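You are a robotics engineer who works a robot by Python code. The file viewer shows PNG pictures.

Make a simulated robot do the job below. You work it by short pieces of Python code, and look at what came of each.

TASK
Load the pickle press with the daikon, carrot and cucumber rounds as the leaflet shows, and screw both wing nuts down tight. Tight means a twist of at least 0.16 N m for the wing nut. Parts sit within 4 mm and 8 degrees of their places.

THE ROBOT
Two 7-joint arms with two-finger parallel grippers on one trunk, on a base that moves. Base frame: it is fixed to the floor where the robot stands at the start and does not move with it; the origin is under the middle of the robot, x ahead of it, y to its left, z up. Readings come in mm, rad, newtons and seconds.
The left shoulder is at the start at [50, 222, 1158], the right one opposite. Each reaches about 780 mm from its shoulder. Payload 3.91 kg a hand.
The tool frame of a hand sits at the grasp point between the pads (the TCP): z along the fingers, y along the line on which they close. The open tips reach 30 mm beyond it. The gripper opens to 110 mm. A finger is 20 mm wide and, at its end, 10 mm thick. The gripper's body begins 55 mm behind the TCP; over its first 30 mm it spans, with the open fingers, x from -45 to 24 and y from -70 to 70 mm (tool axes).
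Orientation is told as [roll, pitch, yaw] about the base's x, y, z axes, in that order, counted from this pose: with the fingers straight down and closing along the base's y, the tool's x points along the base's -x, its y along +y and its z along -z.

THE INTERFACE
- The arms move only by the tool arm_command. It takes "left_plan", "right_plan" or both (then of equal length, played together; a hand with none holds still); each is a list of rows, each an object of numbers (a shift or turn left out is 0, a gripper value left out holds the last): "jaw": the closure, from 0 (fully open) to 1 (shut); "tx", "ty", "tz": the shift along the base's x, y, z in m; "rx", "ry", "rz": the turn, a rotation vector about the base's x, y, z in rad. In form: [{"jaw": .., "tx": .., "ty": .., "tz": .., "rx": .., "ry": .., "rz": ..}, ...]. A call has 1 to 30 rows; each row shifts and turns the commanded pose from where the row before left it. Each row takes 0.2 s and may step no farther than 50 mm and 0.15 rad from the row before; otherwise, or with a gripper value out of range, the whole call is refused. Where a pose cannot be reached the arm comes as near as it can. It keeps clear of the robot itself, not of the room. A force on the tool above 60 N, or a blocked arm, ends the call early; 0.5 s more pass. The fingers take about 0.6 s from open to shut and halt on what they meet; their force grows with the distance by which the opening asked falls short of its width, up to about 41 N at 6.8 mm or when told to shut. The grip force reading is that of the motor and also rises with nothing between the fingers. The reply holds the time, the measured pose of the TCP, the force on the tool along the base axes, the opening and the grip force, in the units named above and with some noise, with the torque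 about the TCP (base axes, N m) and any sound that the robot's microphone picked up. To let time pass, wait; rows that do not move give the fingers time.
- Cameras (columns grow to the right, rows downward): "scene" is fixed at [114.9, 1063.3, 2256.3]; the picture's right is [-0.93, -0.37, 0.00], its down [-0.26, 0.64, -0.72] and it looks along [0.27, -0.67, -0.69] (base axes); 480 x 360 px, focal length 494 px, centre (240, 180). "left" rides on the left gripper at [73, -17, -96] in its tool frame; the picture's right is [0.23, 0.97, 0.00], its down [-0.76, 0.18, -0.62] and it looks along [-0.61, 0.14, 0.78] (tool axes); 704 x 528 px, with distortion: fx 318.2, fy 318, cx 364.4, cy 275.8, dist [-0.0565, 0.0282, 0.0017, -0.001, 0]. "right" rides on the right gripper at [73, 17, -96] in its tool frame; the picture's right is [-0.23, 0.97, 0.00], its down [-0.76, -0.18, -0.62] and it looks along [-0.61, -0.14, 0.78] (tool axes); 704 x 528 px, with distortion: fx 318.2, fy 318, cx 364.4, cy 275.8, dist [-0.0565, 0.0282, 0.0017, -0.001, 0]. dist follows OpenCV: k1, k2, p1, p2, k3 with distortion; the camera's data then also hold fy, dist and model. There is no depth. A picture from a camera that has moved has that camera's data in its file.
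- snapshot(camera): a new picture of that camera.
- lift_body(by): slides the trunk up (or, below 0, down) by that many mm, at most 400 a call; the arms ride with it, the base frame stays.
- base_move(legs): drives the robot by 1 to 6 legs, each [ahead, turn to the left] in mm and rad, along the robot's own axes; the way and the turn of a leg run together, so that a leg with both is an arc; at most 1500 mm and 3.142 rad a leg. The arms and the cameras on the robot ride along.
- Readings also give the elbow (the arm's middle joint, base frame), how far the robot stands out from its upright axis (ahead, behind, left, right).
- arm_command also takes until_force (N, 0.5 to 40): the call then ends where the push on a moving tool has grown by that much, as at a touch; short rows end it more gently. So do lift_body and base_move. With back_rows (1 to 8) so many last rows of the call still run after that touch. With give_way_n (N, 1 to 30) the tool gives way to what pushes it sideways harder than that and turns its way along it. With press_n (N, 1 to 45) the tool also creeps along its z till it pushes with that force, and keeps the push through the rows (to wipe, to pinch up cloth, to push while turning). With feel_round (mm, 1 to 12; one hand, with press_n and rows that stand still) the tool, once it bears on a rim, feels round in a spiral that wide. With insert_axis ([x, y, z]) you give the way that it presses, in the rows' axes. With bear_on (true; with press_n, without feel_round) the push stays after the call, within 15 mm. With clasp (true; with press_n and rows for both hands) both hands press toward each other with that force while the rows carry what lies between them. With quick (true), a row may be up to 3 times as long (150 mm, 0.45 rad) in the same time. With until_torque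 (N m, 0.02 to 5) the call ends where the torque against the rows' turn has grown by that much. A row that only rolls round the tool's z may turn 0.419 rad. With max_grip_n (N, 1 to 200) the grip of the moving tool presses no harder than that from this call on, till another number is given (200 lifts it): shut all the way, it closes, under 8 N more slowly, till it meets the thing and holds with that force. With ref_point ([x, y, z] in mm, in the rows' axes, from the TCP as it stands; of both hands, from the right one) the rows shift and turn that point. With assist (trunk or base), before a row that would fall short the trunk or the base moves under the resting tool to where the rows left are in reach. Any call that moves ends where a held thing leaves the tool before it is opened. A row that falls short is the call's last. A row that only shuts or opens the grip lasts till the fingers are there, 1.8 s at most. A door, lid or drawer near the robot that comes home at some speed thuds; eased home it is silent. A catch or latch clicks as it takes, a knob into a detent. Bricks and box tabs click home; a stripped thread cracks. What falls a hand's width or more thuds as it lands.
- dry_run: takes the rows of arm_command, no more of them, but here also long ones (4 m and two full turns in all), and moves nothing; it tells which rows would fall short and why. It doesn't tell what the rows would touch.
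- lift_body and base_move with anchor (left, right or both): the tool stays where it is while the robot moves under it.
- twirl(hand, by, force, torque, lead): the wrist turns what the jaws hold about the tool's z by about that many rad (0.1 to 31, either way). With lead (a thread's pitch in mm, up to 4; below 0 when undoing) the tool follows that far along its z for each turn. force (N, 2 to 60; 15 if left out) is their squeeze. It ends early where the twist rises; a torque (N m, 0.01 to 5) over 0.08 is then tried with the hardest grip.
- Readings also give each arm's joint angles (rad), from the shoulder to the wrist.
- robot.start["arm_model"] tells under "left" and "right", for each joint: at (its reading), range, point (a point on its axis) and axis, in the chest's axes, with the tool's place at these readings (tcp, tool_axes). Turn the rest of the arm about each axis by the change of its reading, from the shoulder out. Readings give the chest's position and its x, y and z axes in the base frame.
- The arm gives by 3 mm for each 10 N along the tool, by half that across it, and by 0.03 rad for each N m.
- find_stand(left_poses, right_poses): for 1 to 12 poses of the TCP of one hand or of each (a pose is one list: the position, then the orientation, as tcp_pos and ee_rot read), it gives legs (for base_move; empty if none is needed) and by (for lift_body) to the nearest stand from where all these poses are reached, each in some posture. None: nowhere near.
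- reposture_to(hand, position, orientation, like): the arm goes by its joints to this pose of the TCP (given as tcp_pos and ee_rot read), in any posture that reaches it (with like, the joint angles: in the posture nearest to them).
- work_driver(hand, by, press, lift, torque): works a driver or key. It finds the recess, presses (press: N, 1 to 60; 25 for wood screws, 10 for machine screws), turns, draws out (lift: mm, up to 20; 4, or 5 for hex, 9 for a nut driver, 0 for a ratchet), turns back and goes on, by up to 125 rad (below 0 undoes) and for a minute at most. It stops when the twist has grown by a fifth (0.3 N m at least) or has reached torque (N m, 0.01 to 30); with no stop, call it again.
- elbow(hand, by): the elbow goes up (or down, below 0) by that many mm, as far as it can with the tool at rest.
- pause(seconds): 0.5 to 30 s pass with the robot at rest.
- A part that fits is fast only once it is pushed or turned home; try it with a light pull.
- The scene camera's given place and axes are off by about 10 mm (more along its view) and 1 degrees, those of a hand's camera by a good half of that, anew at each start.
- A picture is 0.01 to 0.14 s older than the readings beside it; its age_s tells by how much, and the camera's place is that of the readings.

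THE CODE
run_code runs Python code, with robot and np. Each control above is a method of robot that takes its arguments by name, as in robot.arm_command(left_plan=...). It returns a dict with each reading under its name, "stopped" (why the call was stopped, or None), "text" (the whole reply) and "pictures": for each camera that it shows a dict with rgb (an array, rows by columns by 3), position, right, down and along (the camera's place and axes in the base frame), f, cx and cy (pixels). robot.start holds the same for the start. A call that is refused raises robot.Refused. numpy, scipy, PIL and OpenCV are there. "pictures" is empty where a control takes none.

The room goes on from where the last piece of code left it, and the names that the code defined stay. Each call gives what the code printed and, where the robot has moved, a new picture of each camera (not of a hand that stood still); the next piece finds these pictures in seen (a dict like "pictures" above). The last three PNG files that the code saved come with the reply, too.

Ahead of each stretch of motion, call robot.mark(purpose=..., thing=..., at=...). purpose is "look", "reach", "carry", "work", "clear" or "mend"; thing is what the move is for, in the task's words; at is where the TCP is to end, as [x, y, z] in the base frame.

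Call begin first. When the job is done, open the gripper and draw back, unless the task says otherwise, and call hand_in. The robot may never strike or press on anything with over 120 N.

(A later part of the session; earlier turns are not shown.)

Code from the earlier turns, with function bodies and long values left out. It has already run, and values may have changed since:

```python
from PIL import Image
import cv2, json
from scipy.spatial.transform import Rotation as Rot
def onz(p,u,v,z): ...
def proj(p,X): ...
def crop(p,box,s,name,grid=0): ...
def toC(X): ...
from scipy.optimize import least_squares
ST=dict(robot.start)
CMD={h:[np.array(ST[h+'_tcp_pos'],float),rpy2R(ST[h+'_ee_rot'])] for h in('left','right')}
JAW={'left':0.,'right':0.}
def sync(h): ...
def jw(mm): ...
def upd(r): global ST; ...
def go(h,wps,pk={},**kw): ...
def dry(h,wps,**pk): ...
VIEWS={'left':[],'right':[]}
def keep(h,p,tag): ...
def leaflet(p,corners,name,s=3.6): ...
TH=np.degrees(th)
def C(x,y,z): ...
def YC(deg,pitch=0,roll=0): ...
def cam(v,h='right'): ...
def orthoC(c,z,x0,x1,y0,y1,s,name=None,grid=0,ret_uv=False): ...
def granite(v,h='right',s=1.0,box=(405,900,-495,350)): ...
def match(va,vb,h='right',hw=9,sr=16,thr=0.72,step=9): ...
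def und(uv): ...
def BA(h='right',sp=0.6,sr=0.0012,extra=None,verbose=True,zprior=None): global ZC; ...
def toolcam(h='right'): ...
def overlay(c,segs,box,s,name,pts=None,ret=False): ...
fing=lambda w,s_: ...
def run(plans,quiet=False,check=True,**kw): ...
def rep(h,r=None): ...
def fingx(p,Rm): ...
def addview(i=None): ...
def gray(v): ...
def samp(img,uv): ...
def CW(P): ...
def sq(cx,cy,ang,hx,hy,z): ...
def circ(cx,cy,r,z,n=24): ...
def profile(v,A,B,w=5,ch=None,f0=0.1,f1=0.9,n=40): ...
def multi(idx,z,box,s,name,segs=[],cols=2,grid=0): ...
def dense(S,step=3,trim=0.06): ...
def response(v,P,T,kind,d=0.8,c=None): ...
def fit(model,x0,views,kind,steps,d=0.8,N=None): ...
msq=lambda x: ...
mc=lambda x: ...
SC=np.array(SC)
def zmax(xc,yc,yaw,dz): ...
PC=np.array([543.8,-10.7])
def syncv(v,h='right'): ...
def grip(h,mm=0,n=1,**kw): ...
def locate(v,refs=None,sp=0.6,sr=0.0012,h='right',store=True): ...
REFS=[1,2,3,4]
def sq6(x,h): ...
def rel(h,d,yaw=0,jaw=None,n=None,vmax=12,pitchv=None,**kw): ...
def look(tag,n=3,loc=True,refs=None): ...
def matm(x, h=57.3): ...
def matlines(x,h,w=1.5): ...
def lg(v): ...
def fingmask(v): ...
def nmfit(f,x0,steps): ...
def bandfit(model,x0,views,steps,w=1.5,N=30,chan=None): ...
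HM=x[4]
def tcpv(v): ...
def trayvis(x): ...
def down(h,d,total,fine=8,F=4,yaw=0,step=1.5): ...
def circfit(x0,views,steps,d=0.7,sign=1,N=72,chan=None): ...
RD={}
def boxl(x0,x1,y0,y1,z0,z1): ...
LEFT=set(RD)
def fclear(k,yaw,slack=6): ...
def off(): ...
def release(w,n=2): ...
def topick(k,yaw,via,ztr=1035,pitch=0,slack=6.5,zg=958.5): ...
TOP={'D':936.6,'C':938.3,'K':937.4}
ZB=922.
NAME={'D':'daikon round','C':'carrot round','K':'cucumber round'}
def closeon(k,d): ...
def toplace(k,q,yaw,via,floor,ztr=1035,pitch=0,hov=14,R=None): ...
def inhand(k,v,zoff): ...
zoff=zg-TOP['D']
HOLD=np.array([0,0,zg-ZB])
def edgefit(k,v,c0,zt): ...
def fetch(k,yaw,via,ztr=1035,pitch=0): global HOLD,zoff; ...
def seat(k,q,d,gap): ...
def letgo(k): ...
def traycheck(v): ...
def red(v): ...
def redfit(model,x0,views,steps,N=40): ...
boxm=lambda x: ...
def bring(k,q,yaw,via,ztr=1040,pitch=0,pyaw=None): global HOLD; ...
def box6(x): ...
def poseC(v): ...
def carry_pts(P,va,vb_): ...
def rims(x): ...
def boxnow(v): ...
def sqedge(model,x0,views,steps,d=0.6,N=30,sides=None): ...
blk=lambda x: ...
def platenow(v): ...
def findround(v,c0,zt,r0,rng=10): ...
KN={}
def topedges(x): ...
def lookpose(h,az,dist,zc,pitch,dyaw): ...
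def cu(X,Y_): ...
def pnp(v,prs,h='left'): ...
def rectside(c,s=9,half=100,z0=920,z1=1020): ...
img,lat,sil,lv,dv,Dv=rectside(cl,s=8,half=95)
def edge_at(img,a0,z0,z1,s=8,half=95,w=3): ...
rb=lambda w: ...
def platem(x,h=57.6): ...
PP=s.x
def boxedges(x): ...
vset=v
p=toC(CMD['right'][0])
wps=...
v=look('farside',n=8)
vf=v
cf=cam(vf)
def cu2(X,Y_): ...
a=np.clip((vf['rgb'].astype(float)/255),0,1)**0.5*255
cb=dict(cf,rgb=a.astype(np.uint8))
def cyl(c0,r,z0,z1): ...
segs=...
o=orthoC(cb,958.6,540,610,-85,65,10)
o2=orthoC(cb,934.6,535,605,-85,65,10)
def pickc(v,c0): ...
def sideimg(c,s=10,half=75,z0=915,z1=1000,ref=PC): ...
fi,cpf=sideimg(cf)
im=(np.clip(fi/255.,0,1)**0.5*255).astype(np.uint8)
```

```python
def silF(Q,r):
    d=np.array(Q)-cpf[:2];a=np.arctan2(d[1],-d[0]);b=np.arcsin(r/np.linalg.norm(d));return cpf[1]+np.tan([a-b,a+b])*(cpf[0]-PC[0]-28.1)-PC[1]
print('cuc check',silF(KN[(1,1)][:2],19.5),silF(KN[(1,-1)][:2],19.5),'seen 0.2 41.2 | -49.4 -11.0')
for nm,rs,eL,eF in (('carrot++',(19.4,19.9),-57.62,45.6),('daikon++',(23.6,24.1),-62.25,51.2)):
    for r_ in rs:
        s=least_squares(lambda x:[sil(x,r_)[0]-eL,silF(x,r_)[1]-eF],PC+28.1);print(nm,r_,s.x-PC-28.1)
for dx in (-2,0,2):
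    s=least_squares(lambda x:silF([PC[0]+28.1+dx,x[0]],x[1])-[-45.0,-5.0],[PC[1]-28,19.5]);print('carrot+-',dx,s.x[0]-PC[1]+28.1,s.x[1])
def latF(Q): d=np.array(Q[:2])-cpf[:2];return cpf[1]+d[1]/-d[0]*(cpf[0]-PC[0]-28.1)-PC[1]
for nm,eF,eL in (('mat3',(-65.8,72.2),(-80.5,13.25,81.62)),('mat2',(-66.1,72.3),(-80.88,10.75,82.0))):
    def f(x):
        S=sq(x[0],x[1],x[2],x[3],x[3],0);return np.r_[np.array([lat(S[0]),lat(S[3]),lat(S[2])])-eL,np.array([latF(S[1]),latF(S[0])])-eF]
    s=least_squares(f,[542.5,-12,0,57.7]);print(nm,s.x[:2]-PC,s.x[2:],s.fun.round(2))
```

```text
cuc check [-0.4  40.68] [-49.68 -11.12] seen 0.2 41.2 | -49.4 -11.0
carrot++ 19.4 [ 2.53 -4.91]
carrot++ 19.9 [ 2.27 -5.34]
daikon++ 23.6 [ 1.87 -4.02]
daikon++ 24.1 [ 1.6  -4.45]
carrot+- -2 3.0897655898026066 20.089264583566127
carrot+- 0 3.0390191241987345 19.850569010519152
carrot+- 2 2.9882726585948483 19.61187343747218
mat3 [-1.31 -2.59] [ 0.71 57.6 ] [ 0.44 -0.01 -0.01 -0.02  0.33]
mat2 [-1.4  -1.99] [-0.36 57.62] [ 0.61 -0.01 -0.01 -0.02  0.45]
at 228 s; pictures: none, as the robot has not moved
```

```python
def clear_at(c,r,obst,yaw,slack):
    a=np.radians(yaw);ty=np.array([-np.sin(a),np.cos(a)]);tx=np.array([np.cos(a),np.sin(a)]);best=99
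    for o,ro in obst:
        d=np.array(o)-c;x,y_=abs(d@tx),abs(d@ty);best=min(best,np.hypot(max(0,x-10),max(0,y_-(r+slack+10.5),r-y_))-ro)
    return best
def rodclear(c,yaw,ztcp):
    a=np.radians(yaw);ty=np.array([-np.sin(a),np.cos(a)]);tx=-np.array([np.cos(a),np.sin(a)]);best=99
    for o in ((544.3,89.3),(543.4,-110.5)):
        d=np.array(o)-c;x,y_=d@tx,d@ty
        for (x0,x1,y0,y1,zb) in ((-10,10,-48,48,-30),(-45,24,-55,55,52),(24,102,0,40,72)):
            if ztcp+zb<1072: best=min(best,np.hypot(max(0,x0-x,x-x1),max(0,y0-y_,y_-y1))-4)
    return best
def plan_out(pos,r,post,ztcp,slack=3.5):
    rem=dict(pos)
    for q in pos:
        ob=[(p,r) for k,p in rem.items() if k!=q]+[(post,9)]
        print(q,[(y_,round(clear_at(pos[q],r,ob,y_,slack),1),round(rodclear(pos[q],y_,ztcp))) for y_ in range(-180,-14,15)]); rem.pop(q)
KP={q:KN[q][:2] for q in ((1,-1),(1,1),(-1,1),(-1,-1))}
plan_out(KP,19.7,(542.6,-13.1),1018)
print();plan_out({q:KP[q] for q in ((1,1),(-1,-1),(1,-1),(-1,1))},19.7,(542.6,-13.1),1018)
```

```text
(1, -1) [(-180, np.float64(-3.7), 10), (-165, np.float64(-4.9), 1), (-150, np.float64(-5.3), 8), (-135, np.float64(-4.3), 18), (-120, np.float64(-5.8), 24), (-105, np.float64(-0.1), 25), (-90, np.float64(0.3), 20), (-75, np.float64(0.3), 11), (-60, np.float64(-0.2), -1), (-45, np.float64(3.2), 8), (-30, np.float64(-3.5), 14), (-15, np.float64(-4.5), 15)]
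(1, 1) [(-180, np.float64(10.9), 22), (-165, np.float64(16.3), 26), (-150, np.float64(19.7), 25), (-135, np.float64(11.4), 22), (-120, np.float64(4.5), 29), (-105, np.float64(1.9), 43), (-90, np.float64(2.7), 53), (-75, np.float64(-5.7), 57), (-60, np.float64(-6.0), 49), (-45, np.float64(-6.2), 49), (-30, np.float64(-4.0), 37), (-15, np.float64(4.2), 25)]
(-1, 1) [(-180, np.float64(3.0), 23), (-165, np.float64(1.5), 25), (-150, np.float64(-6.3), 37), (-135, np.float64(-8.8), 48), (-120, np.float64(-8.9), 48), (-105, np.float64(-5.6), 58), (-90, np.float64(2.1), 53), (-75, np.float64(8.3), 43), (-60, np.float64(13.8), 30), (-45, np.float64(10.6), 22), (-30, np.float64(3.8), 26), (-15, np.float64(1.6), 27)]
(-1, -1) [(-180, np.float64(8.5), 4), (-165, np.float64(16.6), 8), (-150, np.float64(22.5), 9), (-135, np.float64(28.1), 5), (-120, np.float64(27.9), -4), (-105, np.float64(22.3), 4), (-90, np.float64(16.3), 13), (-75, np.float64(8.1), 18), (-60, np.float64(1.3), 19), (-45, np.float64(1.7), 15), (-30, np.float64(1.6), 6), (-15, np.float64(1.5), -4)]

(1, 1) [(-180, np.float64(-3.7), 22), (-165, np.float64(-4.9), 26), (-150, np.float64(-0.2), 25), (-135, np.float64(8.0), 22), (-120, np.float64(4.5), 29), (-105, np.float64(1.9), 43), (-90, np.float64(2.7), 53), (-75, np.float64(-5.7), 57), (-60, np.float64(-6.0), 49), (-45, np.float64(-6.2), 49), (-30, np.float64(-4.0), 37), (-15, np.float64(-4.5), 25)]
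(-1, -1) [(-180, np.float64(3.0), 4), (-165, np.float64(1.6), 8), (-150, np.float64(4.2), 9), (-135, np.float64(11.1), 5), (-120, np.float64(5.2), -4), (-105, np.float64(-0.1), 4), (-90, np.float64(0.3), 13), (-75, np.float64(0.3), 18), (-60, np.float64(-0.2), 19), (-45, np.float64(1.7), 15), (-30, np.float64(1.6), 6), (-15, np.float64(1.5), -4)]
(1, -1) [(-180, np.float64(7.3), 10), (-165, np.float64(-0.9), 1), (-150, np.float64(-5.3), 8), (-135, np.float64(-4.3), 18), (-120, np.float64(-5.8), 24), (-105, np.float64(1.3), 25), (-90, np.float64(9.0), 20), (-75, np.float64(14.9), 11), (-60, np.float64(20.5), -1), (-45, np.float64(24.9), 8), (-30, np.float64(19.1), 14), (-15, np.float64(13.6), 15)]
(-1, 1) [(-180, np.float64(7.9), 23), (-165, np.float64(1.5), 25), (-150, np.float64(-6.3), 37), (-135, np.float64(-8.8), 48), (-120, np.float64(-8.9), 48), (-105, np.float64(-5.6), 58), (-90, np.float64(2.1), 53), (-75, np.float64(8.3), 43), (-60, np.float64(13.8), 30), (-45, np.float64(19.6), 22), (-30, np.float64(19.1), 26), (-15, np.float64(13.3), 27)]
at 228 s; pictures: none, as the robot has not moved
```

```python
FLESH={'D':23.6,'C':19.2,'K':18.45};RAD={'D':23.7,'C':19.4,'K':19.4};THK={'D':15.0,'C':16.0,'K':15.6}
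def slerp(Ra,Rb,f): return Rot.from_rotvec(Rot.from_matrix(Rb@Ra.T).as_rotvec()*f).as_matrix()@Ra
def travel(goal,R,via,ztr,jaw=None,zstart=None,zend=None,vmax=42):
    p=toC(CMD['right'][0]);R0_=CMD['right'][1];j0=JAW['right'];j1=j0 if jaw is None else jaw
    pts=[p[:2]]+[np.array(v,float) for v in via]+[np.array(goal[:2])];cl=np.cumsum([np.linalg.norm(b-a) for a,b in zip(pts[:-1],pts[1:])])
    wps=[(C(p[0],p[1],zstart or ztr),None,j0)]+[(C(*v,ztr),slerp(R0_,R,cl[i]/cl[-1]),j0+(j1-j0)*cl[i]/cl[-1]) for i,v in enumerate(via)]+[(C(goal[0],goal[1],zend or ztr),R,j1),(C(*goal),)]
    r=go('right',wps,pk=dict(blend=20,vmax=vmax),quiet=True);assert not r['bad'];return r
def grab_in(k,c,yaw,via,ztr,fl,zstart=None,slack=3.8):
    """pick round k out of the press (pocket floor fl)"""
    global HOLD,zoff
    top=fl+THK[k[0]];zg=fl+35.8
    robot.mark(purpose="mend",thing=NAME[k[0]],at=C(*c,zg).tolist())
    travel([c[0],c[1],top+34],YC(yaw),via,ztr,jaw=jw(2*(RAD[k[0]]+slack)),zstart=zstart)
    v=look(k+'in');t=tcpv(v);x,s_=findround(v,c,top,FLESH[k[0]],rng=3);print(k,'seen',x[:2]-PC,x[2],s_,'tcp',t[:2]-x[:2],t[2]-zg)
    assert s_>0.4 and np.linalg.norm(x[:2]-c)<3.5
    d=np.r_[x[:2]-t[:2],zg-t[2]];p,R=CMD['right'];j=JAW['right']
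    r=run({'right':[(p+C(d[0],d[1],-1.5),R,j)]+[(p+C(d[0],d[1],d[2]*f),R,j) for f in (0.4,0.75,1)]},until_force=4,quiet=True);assert not r['bad']
    r=grip('right',0,max_grip_n=12,quiet=True)
    if r['right_finger_force']<5: r=grip('right',0,quiet=True)
    print('grip',r['right_grip_width'],r['right_finger_force'],toC(r['right_force']))
    assert abs(r['right_grip_width']-2*RAD[k[0]]+1)<3 and r['right_finger_force']>5
    v=look(k+'ing');t=tcpv(v);xe,s_=edgefit(k,v,t[:2],top);HOLD=np.array([t[0]-xe[0],t[1]-xe[1],t[2]-fl]);zoff=t[2]-top;print('hold',HOLD,s_);syncv(v)
def to_board(k,spot,yaw,via,ztr):
    robot.mark(purpose="mend",thing=NAME[k[0]],at=C(*spot,958).tolist())
    travel([spot[0],spot[1],ZB+HOLD[2]+7],YC(yaw),via,ztr,zend=1005)
    r=down('right',(0,0),11,fine=8,F=3)
    v=look(k+'board',refs=[1,2]);t=tcpv(v);xe,s_=edgefit(k,v,t[:2]-HOLD[:2],t[2]-zoff);RD[k]=np.array([xe[0],xe[1],xe[2],TOP[k[0]]]);LEFT.add(k);print('board',xe,s_,t[2]-HOLD[2]);syncv(v)
    release(2*RAD[k[0]]+6)
def rep(h,r=None):
    r=r or ST
    print(f"{h}: t={r['time_s']} tcpC={toC(r[h+'_tcp_pos']).round(1).tolist()} rotC={(np.degrees(r[h+'_ee_rot'])-[0,0,TH]).round(1).tolist()} FC={toC(r[h+'_force']).round(1).tolist()} TC={toC(r[h+'_ft_torque']).round(2).tolist()} w={r[h+'_grip_width']} gf={r[h+'_finger_force']} q7={r[h+'_joint angles'][6]} elbC={toC(r[h+'_elbow']).round().tolist()} stop={(r['stopped'] or '')[:75]}")
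    ex=[l for l in r['text'].split('\n') if not l.startswith(('left_','right_','time_s','trunk','robot x','stands','chest','left joints','right joints','stops so','stopped in'))]
    if ex: print('  ',ex)
syncv(vf)
grab_in('K1',KN[(1,1)][:2],-135,[],1062,982.5)
to_board('K1',(719,180),-135,[(630,70)],1062)
```

```text
located 162 dT C [-0.67 -1.4   0.09] dR [ 0.04  0.02 -0.01] res 0.21
K1 seen [28.43 19.35] 18.566663132597682 0.9926 tcp [-1.33 -1.2 ] 15.794700218024218
grip 37.6 9.6 [ 0.17 -0.27  0.4 ]
located 133 dT C [-0.9  -0.05  0.75] dR [ 0.01  0.03 -0.02] res 0.21
hold [ 1.16  0.78 36.05] 0.9222
right: t=236.2 tcpC=[718.3, 179.7, 958.2] rotC=[0.2, 0.2, -135.1] FC=[-0.4, -0.8, 1.0] TC=[0.01, 0.0, 0.02] w=37.6 gf=9.7 q7=0.201 elbC=[541.0, -47.0, 1193.0] stop=stopped in row 6 (right hand): the force on the tool changed by as much as 
located 106 dT C [-0.61 -0.87  0.03] dR [-0.01  0.01 -0.01] res 0.28
board [716.99 178.07  18.35] 0.8949 922.1847412651614
at 237 s; pictures: scene, right
```

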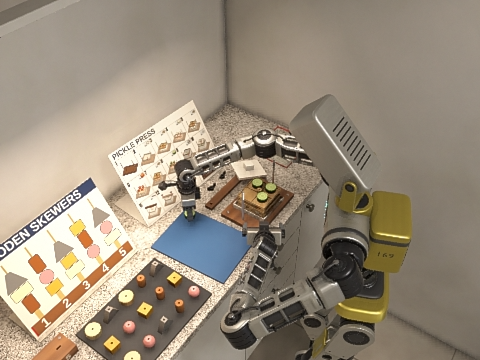

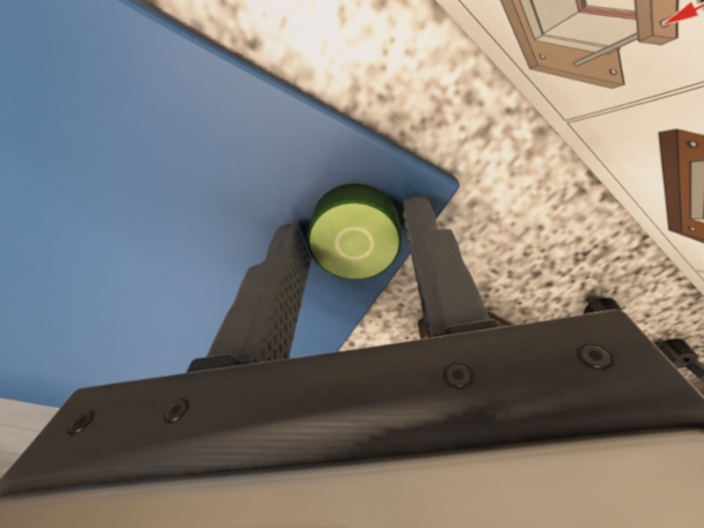

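```python
grab_in('K2',KN[(-1,-1)][:2],-140,[(625,70)],1062,982.5,zstart=1005)
to_board('K2',(657,242),-135,[(622,68)],1062)
grab_in('K3',KN[(1,-1)][:2],-45,[(622,85)],1062,982.5,zstart=1005)
to_board('K3',(595,304),-45,[(622,85)],1062)
```

```text
located 97 dT C [ 0.67 -0.59  0.75] dR [0.08 0.02 0.09] res 0.2
K2 seen [-28.95 -38.09] 18.54718593334734 0.989 tcp [1.04 1.72] 12.346424003907714
grip 38.1 11.0 [-0.17 -0.14  0.8 ]
located 57 dT C [-0.35 -0.36  1.22] dR [0.03 0.04 0.06] res 0.2
hold [ 0.24  0.12 36.82] 0.8768
right: t=246.4 tcpC=[657.1, 241.9, 957.7] rotC=[-0.1, 0.1, -135.5] FC=[-0.2, -0.3, 0.3] TC=[-0.05, -0.03, -0.02] w=38.1 gf=11.2 q7=0.431 elbC=[537.0, -17.0, 1194.0] stop=stopped in row 6 (right hand): the force on the tool changed by as much as 
located 26 dT C [-0.75 -1.02  1.05] dR [-0.04  0.02 -0.01] res 0.27
board [655.93 240.75  18.46] 0.948 921.9310585976472
located 327 dT C [0.23 0.33 0.79] dR [-0.04  0.02  0.  ] res 0.24
K3 seen [ 25.03 -30.35] 18.398281959143766 0.8115 tcp [-0.56  2.26] 13.68583288896366
grip 38.2 10.8 [ 0.57  0.65 -0.5 ]
located 311 dT C [1.14 0.24 0.43] dR [-0.02 -0.03  0.04] res 0.19
hold [ 1.12 -0.64 35.93] 0.7927
right: t=257.2 tcpC=[594.1, 304.2, 956.3] rotC=[0.2, 0.3, -45.2] FC=[-0.3, -0.6, -0.5] TC=[-0.02, 0.06, 0.0] w=38.2 gf=10.8 q7=-0.974 elbC=[522.0, 27.0, 1187.0] stop=stopped in row 6 (right hand): the force on the tool changed by as much as 
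no granite
board [593.2  304.92  18.4 ] 0.9721 920.3744046779613
at 258 s; pictures: scene, right
```

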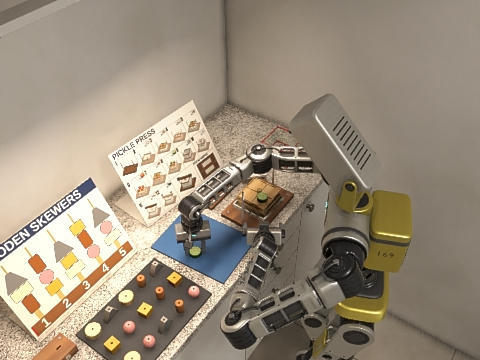

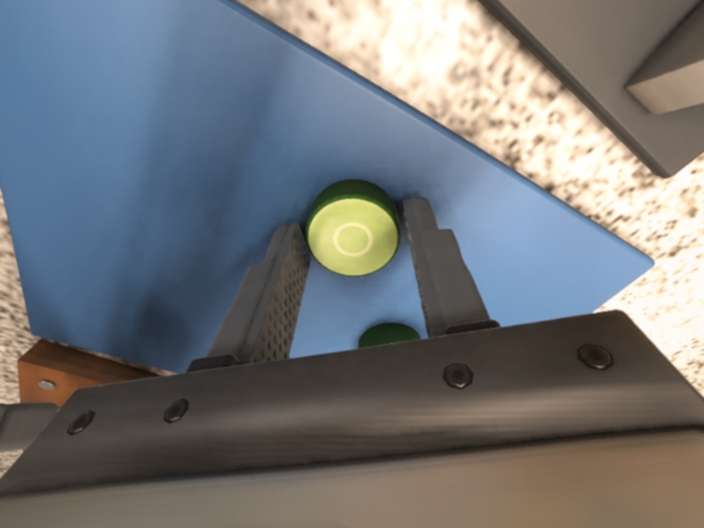

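```python
import inspect
print({k:(toC(v[0]) if hasattr(v,'__len__') else v) for k,v in CMD.items()}, JAW)
print(RD, LEFT)
print(KN)
```

```text
{'left': array([438.39, 121.77, 983.22]), 'right': array([594.13, 304.21, 956.3 ])} {'left': np.float64(0.0), 'right': 0.5927272727272728}
{'D1': array([515.45, 188.5 ,  23.95, 936.6 ]), 'D2': array([586.7, 229.8,  23.9, 936.6]), 'D3': array([657.4 , 234.2 ,  24.08, 936.6 ]), 'D4': array([630.4 , 317.19,  24.08, 936.6 ]), 'C1': array([593.84, 168.62,  19.27, 938.3 ]), 'C2': array([482.76, 254.95,  19.27, 938.3 ]), 'C3': array([488.06, 306.56,  19.25, 938.3 ]), 'C4': array([717.14, 232.46,  18.99, 938.3 ]), 'K1': array([716.99, 178.07,  18.35, 937.4 ]), 'K2': array([655.93, 240.75,  18.46, 937.4 ]), 'K3': array([593.2 , 304.92,  18.4 , 937.4 ]), 'K4': array([708.92, 320.6 ,  18.61, 937.4 ])} {'K2', 'K1', 'K3'}
{(1, 1): array([572.47,   8.59,  18.56]), (-1, 1): array([515.73,   8.  ,  18.47]), (-1, -1): array([515.2 , -48.44,  18.44]), (1, -1): array([568.86, -41.11,  18.44])}
at 258 s; pictures: none, as the robot has not moved
```

```python
for c_ in ['scene','left','right']:
    p=robot.snapshot(camera=c_)['pictures'][c_]
    Image.fromarray(p['rgb']).save(c_+'.png')
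```

```text
at 258 s; pictures: scene.png, left.png, right.png
```

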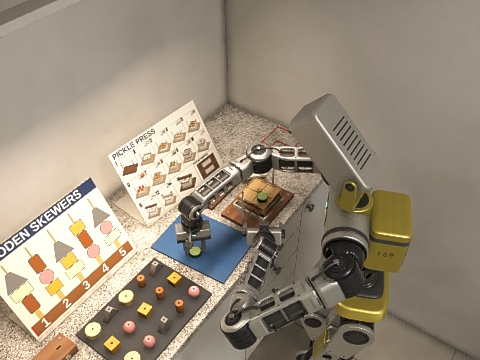

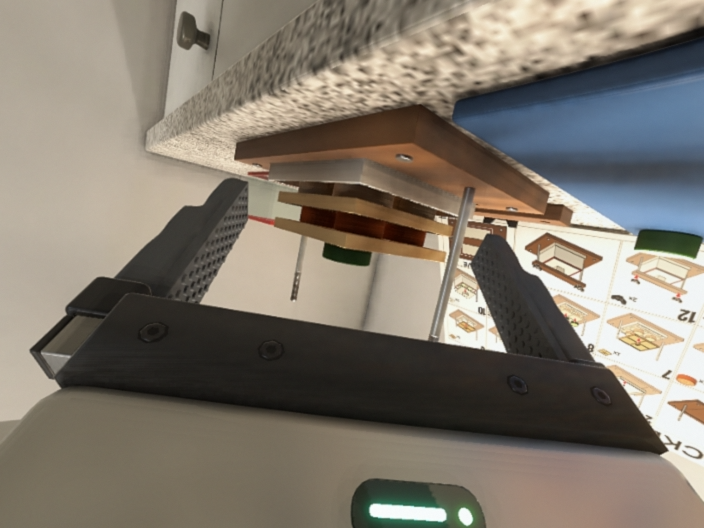

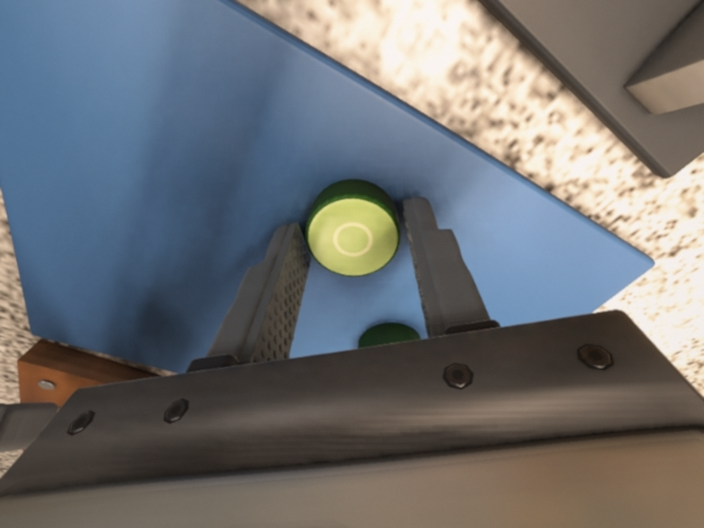

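```python
grab_in('K4',KN[(-1,1)][:2],-45,[(620,85)],1062,982.5,zstart=1005)
rep('right')
```

```text
located 325 dT C [-0.23  0.39  1.06] dR [-0.04  0.06  0.02] res 0.23
K4 seen [-28.37  18.86] 18.344897973688077 0.8766 tcp [ 0.22 -0.98] 15.259531824486203
grip 38.2 11.1 [0.42 0.82 0.3 ]
located 280 dT C [-0.94  1.27 -0.33] dR [-0.02  0.08  0.01] res 0.2
hold [ 0.03  0.41 34.77] 0.7941
right: t=263.1 tcpC=[516.1, 6.8, 1017.6] rotC=[-0.2, 0.1, -44.7] FC=[0.4, 0.8, 0.3] TC=[0.0, -0.01, 0.02] w=38.2 gf=11.1 q7=-0.817 elbC=[489.0, -279.0, 1218.0] stop=
at 263 s; pictures: scene, right
```

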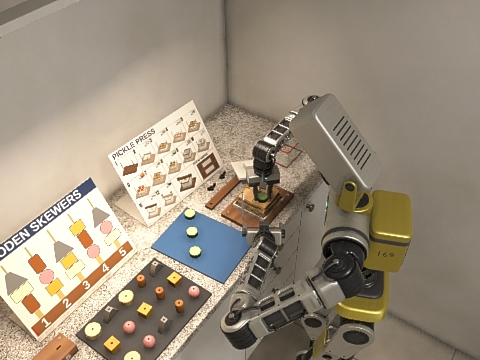

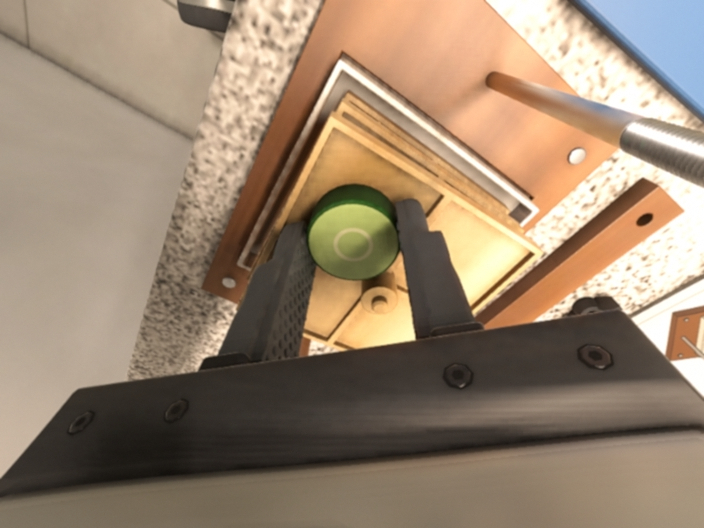

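```python
to_board('K4',(533,304),-45,[(620,85)],1062)
rep('right')
```

```text
right: t=267.9 tcpC=[532.5, 303.0, 956.5] rotC=[-0.2, -0.2, -45.1] FC=[0.1, -0.2, 0.0] TC=[-0.02, -0.04, 0.02] w=38.2 gf=11.1 q7=-0.747 elbC=[521.0, 19.0, 1190.0] stop=stopped in row 6 (right hand): the force on the tool changed by as much as 
located 111 dT C [ 0.45 -0.72  0.12] dR [0.06 0.   0.06] res 0.16
board [533.24 301.58  18.35] 0.9445 921.8548892339581
right: t=268.8 tcpC=[532.5, 303.0, 956.5] rotC=[-0.2, -0.2, -45.1] FC=[-0.8, -0.1, 0.4] TC=[0.0, -0.02, -0.02] w=45.4 gf=0.0 q7=-0.747 elbC=[521.0, 19.0, 1190.0] stop=
at 269 s; pictures: scene, right
```

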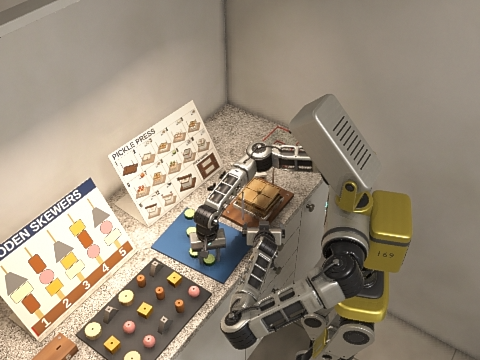

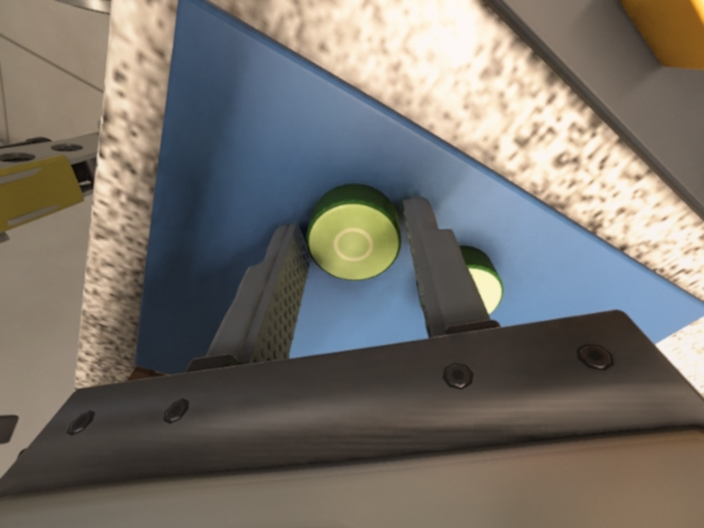

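```python
print([(i,v['tag'],tcpv(v).round().tolist()) for i,v in enumerate(VIEWS['right'])])
print(REFS)
```

```text
[(0, 'start', [327.0, -101.0, 1222.0]), (1, 'afterdrive', [457.0, 128.0, 1222.0]), (2, 'afterdrive2', [457.0, 39.0, 1222.0]), (3, 'overpress', [544.0, -10.0, 1141.0]), (4, 'overtray', [573.0, -185.0, 1129.0]), (5, 'neartray', [579.0, -218.0, 984.0]), (6, 'traygrip', [579.0, -220.0, 950.0]), (7, 'trayoverbase', [611.0, -14.0, 979.0]), (8, 'tray2', [609.0, -11.0, 972.0]), (9, 'traydown', [610.0, -11.0, 963.0]), (10, 'mat1', [500.0, -373.0, 963.0]), (11, 'mat1over', [543.0, -10.0, 991.0]), (12, 'mat1down', [543.0, -11.0, 969.0]), (13, 'D2', [585.0, 227.0, 959.0]), (14, 'D2grip', [587.0, 230.0, 958.0]), (15, 'D2over', [513.0, -40.0, 982.0]), (16, 'D2down', [516.0, -40.0, 970.0]), (17, 'D3', [657.0, 235.0, 958.0]), (18, 'D3grip', [658.0, 235.0, 958.0]), (19, 'D3over', [571.0, 18.0, 984.0]), (20, 'D3down', [571.0, 16.0, 971.0]), (21, 'D4', [630.0, 318.0, 957.0]), (22, 'D4grip', [632.0, 319.0, 956.0]), (23, 'D4over', [571.0, -39.0, 982.0]), (24, 'D4down', [571.0, -41.0, 970.0]), (25, 'D1', [515.0, 187.0, 956.0]), (26, 'D1grip', [516.0, 189.0, 958.0]), (27, 'D1over', [516.0, 17.0, 983.0]), (28, 'D1down', [514.0, 16.0, 971.0]), (29, 'mat2', [633.0, -407.0, 962.0]), (30, 'mat2over', [545.0, -12.0, 1004.0]), (31, 'mat2down', [542.0, -9.0, 994.0]), (32, 'mat2down2', [542.0, -10.0, 993.0]), (33, 'C1', [594.0, 168.0, 956.0]), (34, 'C1grip', [593.0, 170.0, 958.0]), (35, 'C1over', [570.0, -40.0, 1008.0]), (36, 'C1down', [570.0, -39.0, 994.0]), (37, 'C3', [486.0, 307.0, 959.0]), (38, 'C3grip', [489.0, 308.0, 957.0]), (39, 'C3over', [515.0, 15.0, 1007.0]), (40, 'C3down', [516.0, 16.0, 993.0]), (41, 'C2', [483.0, 255.0, 958.0]), (42, 'C2grip', [484.0, 256.0, 957.0]), (43,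 'C2over', [515.0, -40.0, 1008.0]), (44, 'C2down', [514.0, -39.0, 994.0]), (45, 'C4', [716.0, 231.0, 957.0]), (46, 'C4grip', [720.0, 235.0, 958.0]), (47, 'C4over', [570.0, 18.0, 1008.0]), (48, 'C4down', [572.0, 16.0, 995.0]), (49, 'mat3', [795.0, -379.0, 964.0]), (50, 'mat3over', [535.0, -14.0, 1032.0]), (51, 'mat3down', [537.0, -13.0, 1017.0]), (52, 'K4', [702.0, 315.0, 959.0]), (53, 'K4grip', [705.0, 316.0, 958.0]), (54, 'K4over', [568.0, 13.0, 1031.0]), (55, 'K4down', [568.0, 14.0, 1018.0]), (56, 'K3', [560.0, 315.0, 955.0]), (57, 'K3grip', [561.0, 315.0, 959.0]), (58, 'K3over', [517.0, -39.0, 1033.0]), (59, 'K3down', [514.0, -40.0, 1020.0]), (60, 'K1', [657.0, 170.0, 959.0]), (61, 'K1grip', [657.0, 169.0, 957.0]), (62, 'K1over', [515.0, 16.0, 1032.0]), (63, 'K1down', [515.0, 18.0, 1018.0]), (64, 'K2', [722.0, 173.0, 958.0]), (65, 'K2grip', [724.0, 173.0, 957.0]), (66, 'K2over', [572.0, -39.0, 1031.0]), (67, 'K2down', [572.0, -40.0, 1018.0]), (68, 'box', [761.0, -215.0, 1030.0]), (69, 'boxgrip', [762.0, -217.0, 1004.0]), (70, 'boxover', [482.0, -12.0, 1099.0]), (71, 'boxhalf', [480.0, -12.0, 1058.0]), (72, 'boxdown', [481.0, -13.0, 1022.0]), (73, 'plate', [647.0, -208.0, 975.0]), (74, 'plategrip', [646.0, -207.0, 954.0]), (75, 'plateover', [618.0, -12.0, 1073.0]), (76, 'afterknock', [619.0, -12.0, 1073.0]), (77, 'box2', [483.0, -20.0, 1044.0]), (78, 'box2pre', [481.0, -20.0, 1023.0]), (79, 'box2grip', [481.0, -20.0, 1023.0]), (80, 'box2up', [480.0, -20.0, 1114.0]), (81, 'box2set', [565.0, -324.0, 1005.0]), (82, 'farside', [643.0, -19.0, 986.0]), (83, 'K1in', [571.0, 7.0, 1034.0]), (84, 'K1ing', [573.0, 10.0, 1019.0]), (85, 'K1board', [718.0, 179.0, 958.0]), (86, 'K2in', [516.0, -47.0, 1031.0]), (87, 'K2ing', [515.0, -49.0, 1019.0]), (88, 'K2board', [656.0, 241.0, 959.0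]), (89, 'K3in', [568.0, -39.0, 1032.0]), (90, 'K3ing', [570.0, -42.0, 1018.0]), (91, 'K3board', [594.0, 304.0, 956.0]), (92, 'K4in', [516.0, 7.0, 1034.0]), (93, 'K4ing', [515.0, 8.0, 1017.0]), (94, 'K4board', [533.0, 302.0, 957.0])]
[1, 2, 3, 4]
at 269 s; pictures: none, as the robot has not moved
```

```python
segs=[(sq(775,-325,0,57.75,57.75,910),(0,255,0)),(sq(490,-385,0,57.75,57.75,910),(0,255,0)),(sq(626.7,-317,0,63.2,63.2,910),(255,0,0)),(platem(PP)[0],(0,0,255)),(sq(*PC,0,90,125,910),(255,255,0))]
multi([2,4,49,81],910,(400,900,-520,60),1.2,'a.png',segs=segs)
```

```text
at 269 s; pictures: a.png
```

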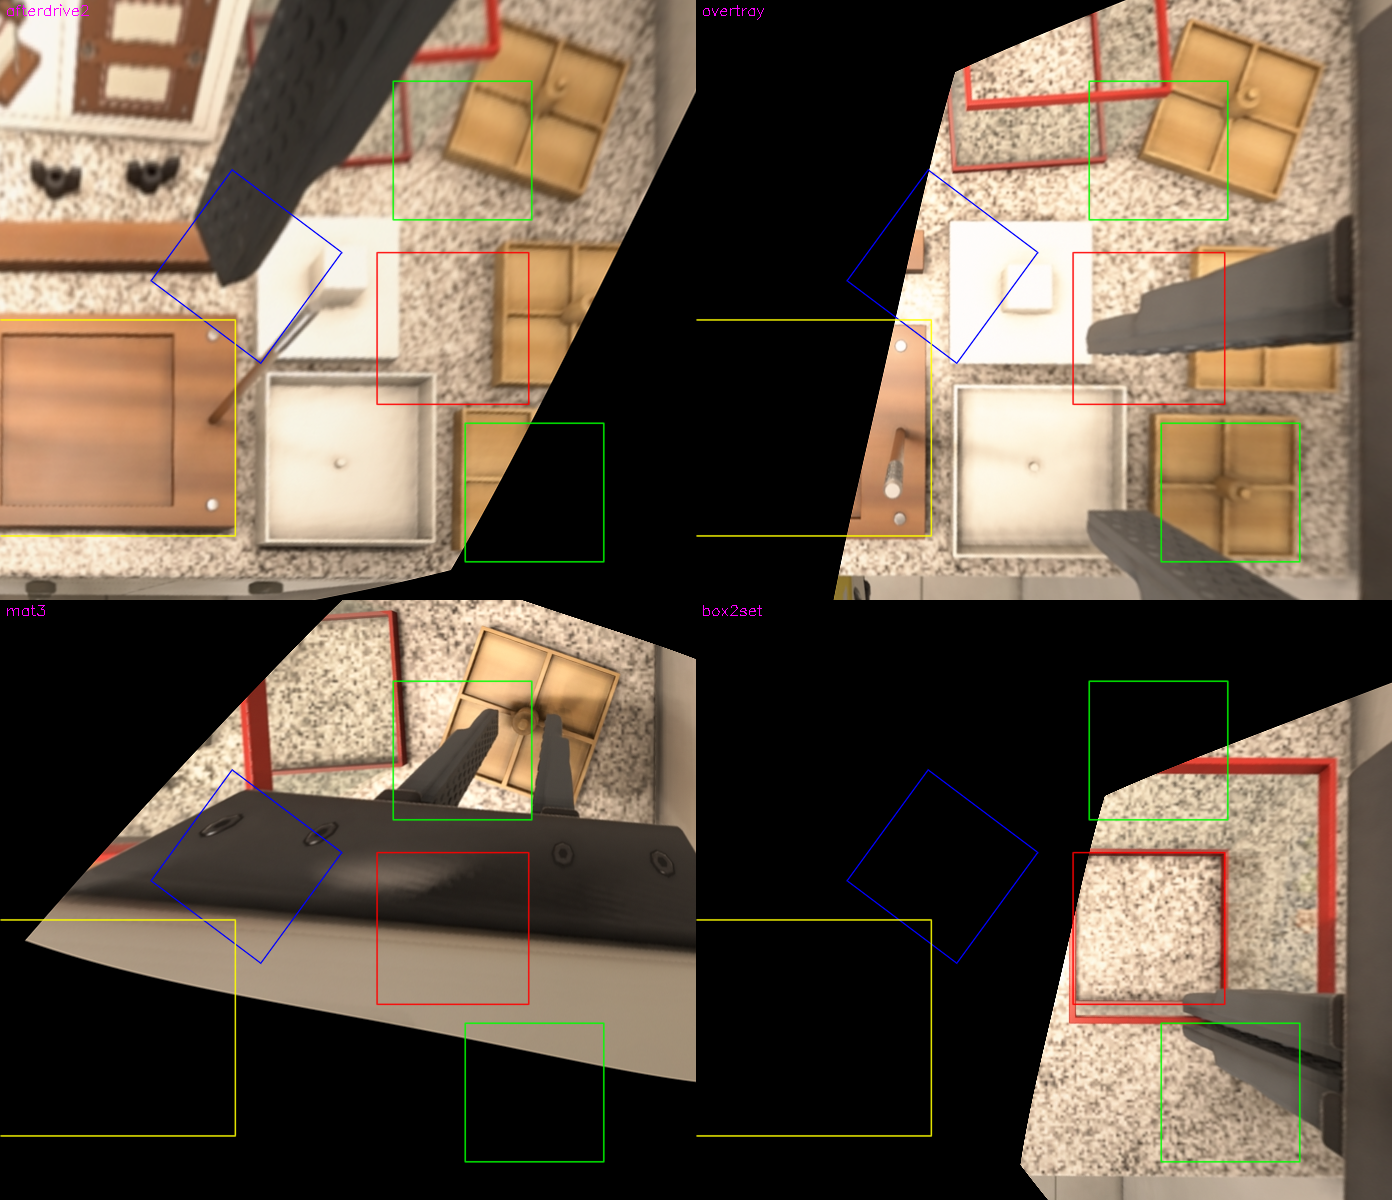

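```python
M3=np.array([542.5,-13.2])
robot.mark(purpose="mend",thing="mat",at=C(*M3,1017.3).tolist())
travel([*M3,1018.5],YC(-45),[(620,85)],1062,jaw=jw(32),zstart=1005)
v=look('m3in');t=tcpv(v)
xm,s2=bandfit(lambda x:matm(x,HM),[*M3,0.7,984.5],[v],[1,1,.5,0]);print(xm,s2,t)
overlay(cam(v),[(S,(0,255,0)) for S in matlines(xm,HM)],(100,0,620,345),1.6,'a.png')
rep('right')
```

```text
located 304 dT C [ 0.36 -0.58  0.14] dR [0.02 0.   0.03] res 0.23
[542.29 -13.04   2.07 984.5 ] 0.3102 [ 543.25  -11.71 1017.84]
right: t=271.8 tcpC=[542.9, -11.1, 1017.7] rotC=[0.2, -0.3, -45.4] FC=[-0.2, 0.8, -0.3] TC=[0.02, -0.01, 0.01] w=31.7 gf=0.0 q7=-0.937 elbC=[475.0, -293.0, 1216.0] stop=
at 272 s; pictures: scene, right, a.png
```

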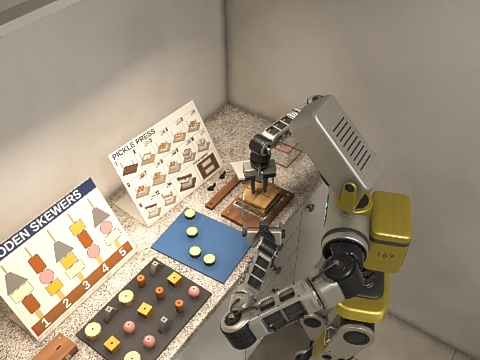

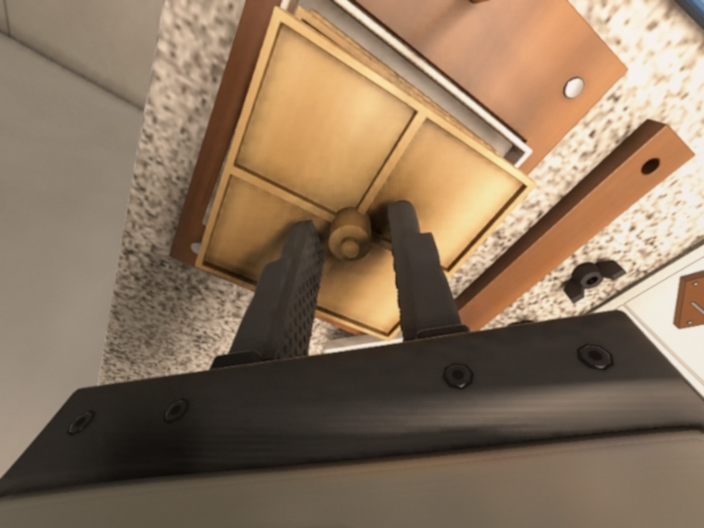

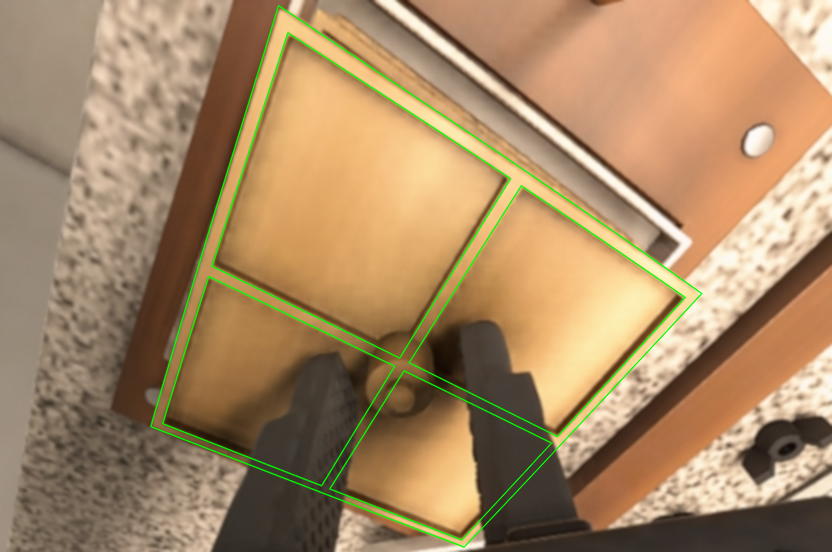

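```python
def closemat(d):
    p,R=CMD['right'];p=p+C(*d)
    r=run({'right':[(p,R,jw(25)),(p,R,1.0)]},max_grip_n=30,check=False,quiet=True)
    if r['right_finger_force']<15: r=grip('right',0,quiet=True)
    rep('right');return r
r=closemat([xm[0]-t[0],xm[1]-t[1],-0.5])
v=look('m3g');t=tcpv(v);syncv(v)
xm,s2=bandfit(lambda x:matm(x,HM),[*xm[:3],984.5],[v],[1,1,.5,0]);print(xm,s2,t)
for nm,w in dict(over=[(C(*t[:2],1135),),(C(505,-190,1135),),(C(488,-365,1060),),(C(488,-365,960),)],
  near=[(C(*t[:2],1055),),(C(460,-25,1055),),(C(460,-200,1055),),(C(488,-365,1010),),(C(488,-365,960),)]).items():
    print(nm,dry('right',w))
```

```text
right: t=273.0 tcpC=[543.0, -12.9, 1016.1] rotC=[0.2, -0.3, -45.4] FC=[0.7, -1.6, 0.6] TC=[0.02, 0.01, 0.04] w=16.7 gf=24.4 q7=-0.937 elbC=[476.0, -293.0, 1220.0] stop=
located 289 dT C [-0.81  0.23  1.48] dR [0.03 0.   0.02] res 0.21
[542.48 -12.92   2.07 984.5 ] 0.3203 [ 542.19  -12.72 1017.58]
over every row is in reach
near right hand would fall short: row 4, 5 (row 4: joint 4 at its end (1 is at the shoulder); short by 11.0 mm and 0.0 rad; another posture of the arm reaches the last pose; with assist the robot looks for a place from which the rows are in reach)
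at 273 s; pictures: scene, right
```

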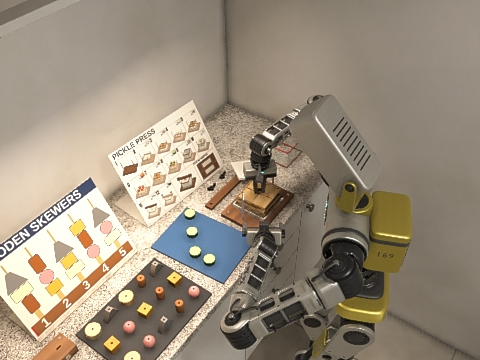

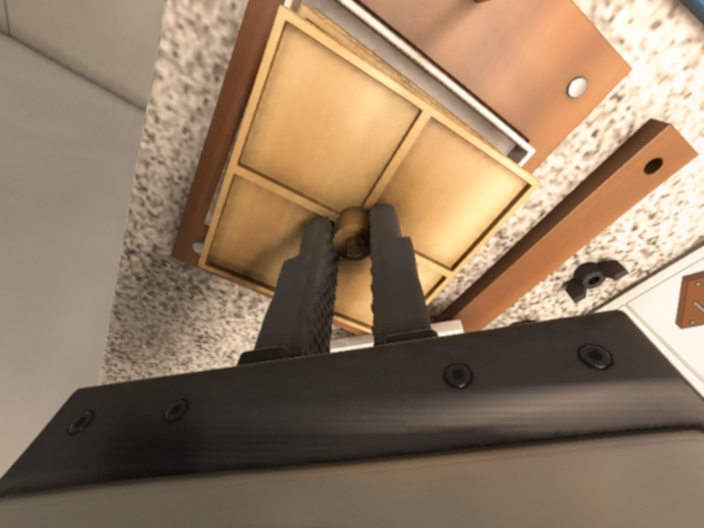

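```python
MH=np.r_[t[:2]-xm[:2],t[2]-984.5];print(MH)
S3=np.array([488,-365.])
robot.mark(purpose="mend",thing="mat",at=C(*S3,952.7).tolist())
r=go('right',[(C(*t[:2],1135),),(C(505,-190,1135),),(C(*S3,1050),),(C(*S3,919.6+MH[2]+8),)],pk=dict(blend=20,vmax=40));assert not r['bad']
r=down('right',(0,0),12,fine=8,F=3)
v=look('m3set',refs=[0,2,4,5]);t=tcpv(v);syncv(v)
XM3,s2=bandfit(lambda x:matm(x,HM),[*(t[:2]-MH[:2]),2,919.6],[v],[1,1,.5,0]);print(XM3,s2,t,t[2]-MH[2])
overlay(cam(v),[(S,(0,255,0)) for S in matlines(XM3,HM)],(100,0,620,345),1.6,'a.png')
```

```text
[-0.29  0.2  33.08]
right: t=276.7 tcpC=[488.9, -364.8, 962.0] rotC=[0.2, -0.3, -45.4] FC=[0.7, -0.3, -0.2] TC=[0.03, -0.0, -0.01] w=16.7 gf=23.9 q7=-2.171 elbC=[208.0, -393.0, 1220.0] stop=
right: t=278.4 tcpC=[487.5, -364.6, 952.5] rotC=[0.2, -0.3, -45.4] FC=[1.0, -0.2, 1.0] TC=[0.0, 0.03, -0.01] w=16.7 gf=24.3 q7=-2.173 elbC=[212.0, -395.0, 1214.0] stop=stopped in row 6 (right hand): the force on the tool changed by as much as 
located 147 dT C [1.36 1.07 0.35] dR [ 0.04 -0.03  0.01] res 0.11
[ 489.29 -363.93    1.97  919.6 ] 0.3258 [ 488.9  -363.53  952.85] 919.7668869218554
at 278 s; pictures: scene, right, a.png
```

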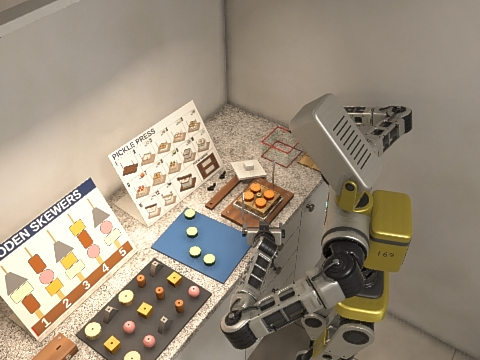

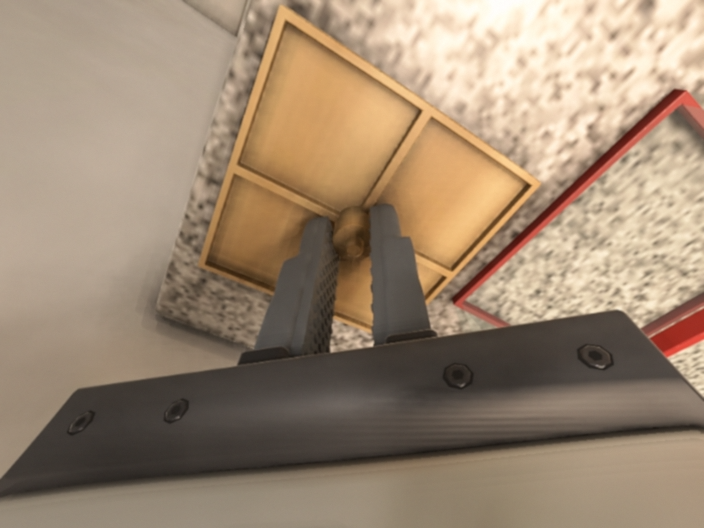

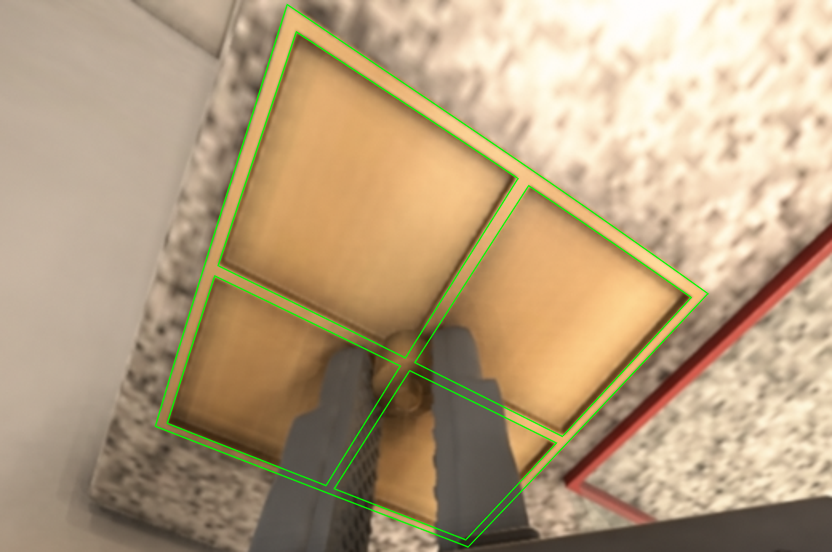

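```python
CO={(1,-1):(0.5,3),(-1,1):(-.9,-.2),(-1,-1):(-.5,-.3),(1,1):(2.5,-5.3)}
CN={q:PC+28.1*np.array(q)+o for q,o in CO.items()}
plan_out(CN,19.6,PC+[-1.4,-2],994.4)
print(RAD,FLESH,THK,TOP,ZB)
p=robot.snapshot(camera='left')['pictures']['left'];crop(np.rot90(p['rgb'],2).copy(),(220,230,480,390),4,'a.png')
```

```text
(1, -1) [(-180, np.float64(-5.3), 16), (-165, np.float64(-6.7), 6), (-150, np.float64(-4.4), 13), (-135, np.float64(-5.1), 24), (-120, np.float64(-5.1), 30), (-105, np.float64(-4.3), 31), (-90, np.float64(4.0), 26), (-75, np.float64(3.0), 16), (-60, np.float64(4.0), 5), (-45, np.float64(2.9), 14), (-30, np.float64(-4.5), 20), (-15, np.float64(-6.4), 21)]
(-1, 1) [(-180, np.float64(3.1), 14), (-165, np.float64(0.2), 20), (-150, np.float64(-2.9), 34), (-135, np.float64(-1.9), 26), (-120, np.float64(-3.3), 7), (-105, np.float64(2.8), -4), (-90, np.float64(6.4), -4), (-75, np.float64(5.3), 3), (-60, np.float64(9.1), 18), (-45, np.float64(11.1), 14), (-30, np.float64(4.2), 18), (-15, np.float64(1.7), 18)]
(-1, -1) [(-180, np.float64(8.2), 13), (-165, np.float64(14.1), 17), (-150, np.float64(19.7), 17), (-135, np.float64(24.8), 11), (-120, np.float64(19.0), 2), (-105, np.float64(13.5), 13), (-90, np.float64(7.4), 22), (-75, np.float64(-0.5), 22), (-60, np.float64(-5.8), 27), (-45, np.float64(-4.7), 21), (-30, np.float64(-6.1), 11), (-15, np.float64(0.4), 3)]
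(1, 1) [(-180, np.float64(13.0), 18), (-165, np.float64(18.6), 23), (-150, np.float64(24.3), 23), (-135, np.float64(24.5), 19), (-120, np.float64(18.8), 25), (-105, np.float64(13.2), 39), (-90, np.float64(5.8), 26), (-75, np.float64(-2.2), 5), (-60, np.float64(-2.5), -4), (-45, np.float64(-2.4), -4), (-30, np.float64(-2.4), 8), (-15, np.float64(5.5), 23)]
{'D': 23.7, 'C': 19.4, 'K': 19.4} {'D': 23.6, 'C': 19.2, 'K': 18.45} {'D': 15.0, 'C': 16.0, 'K': 15.6} {'D': 936.6, 'C': 938.3, 'K': 937.4} 922.0
at 278 s; pictures: a.png
```

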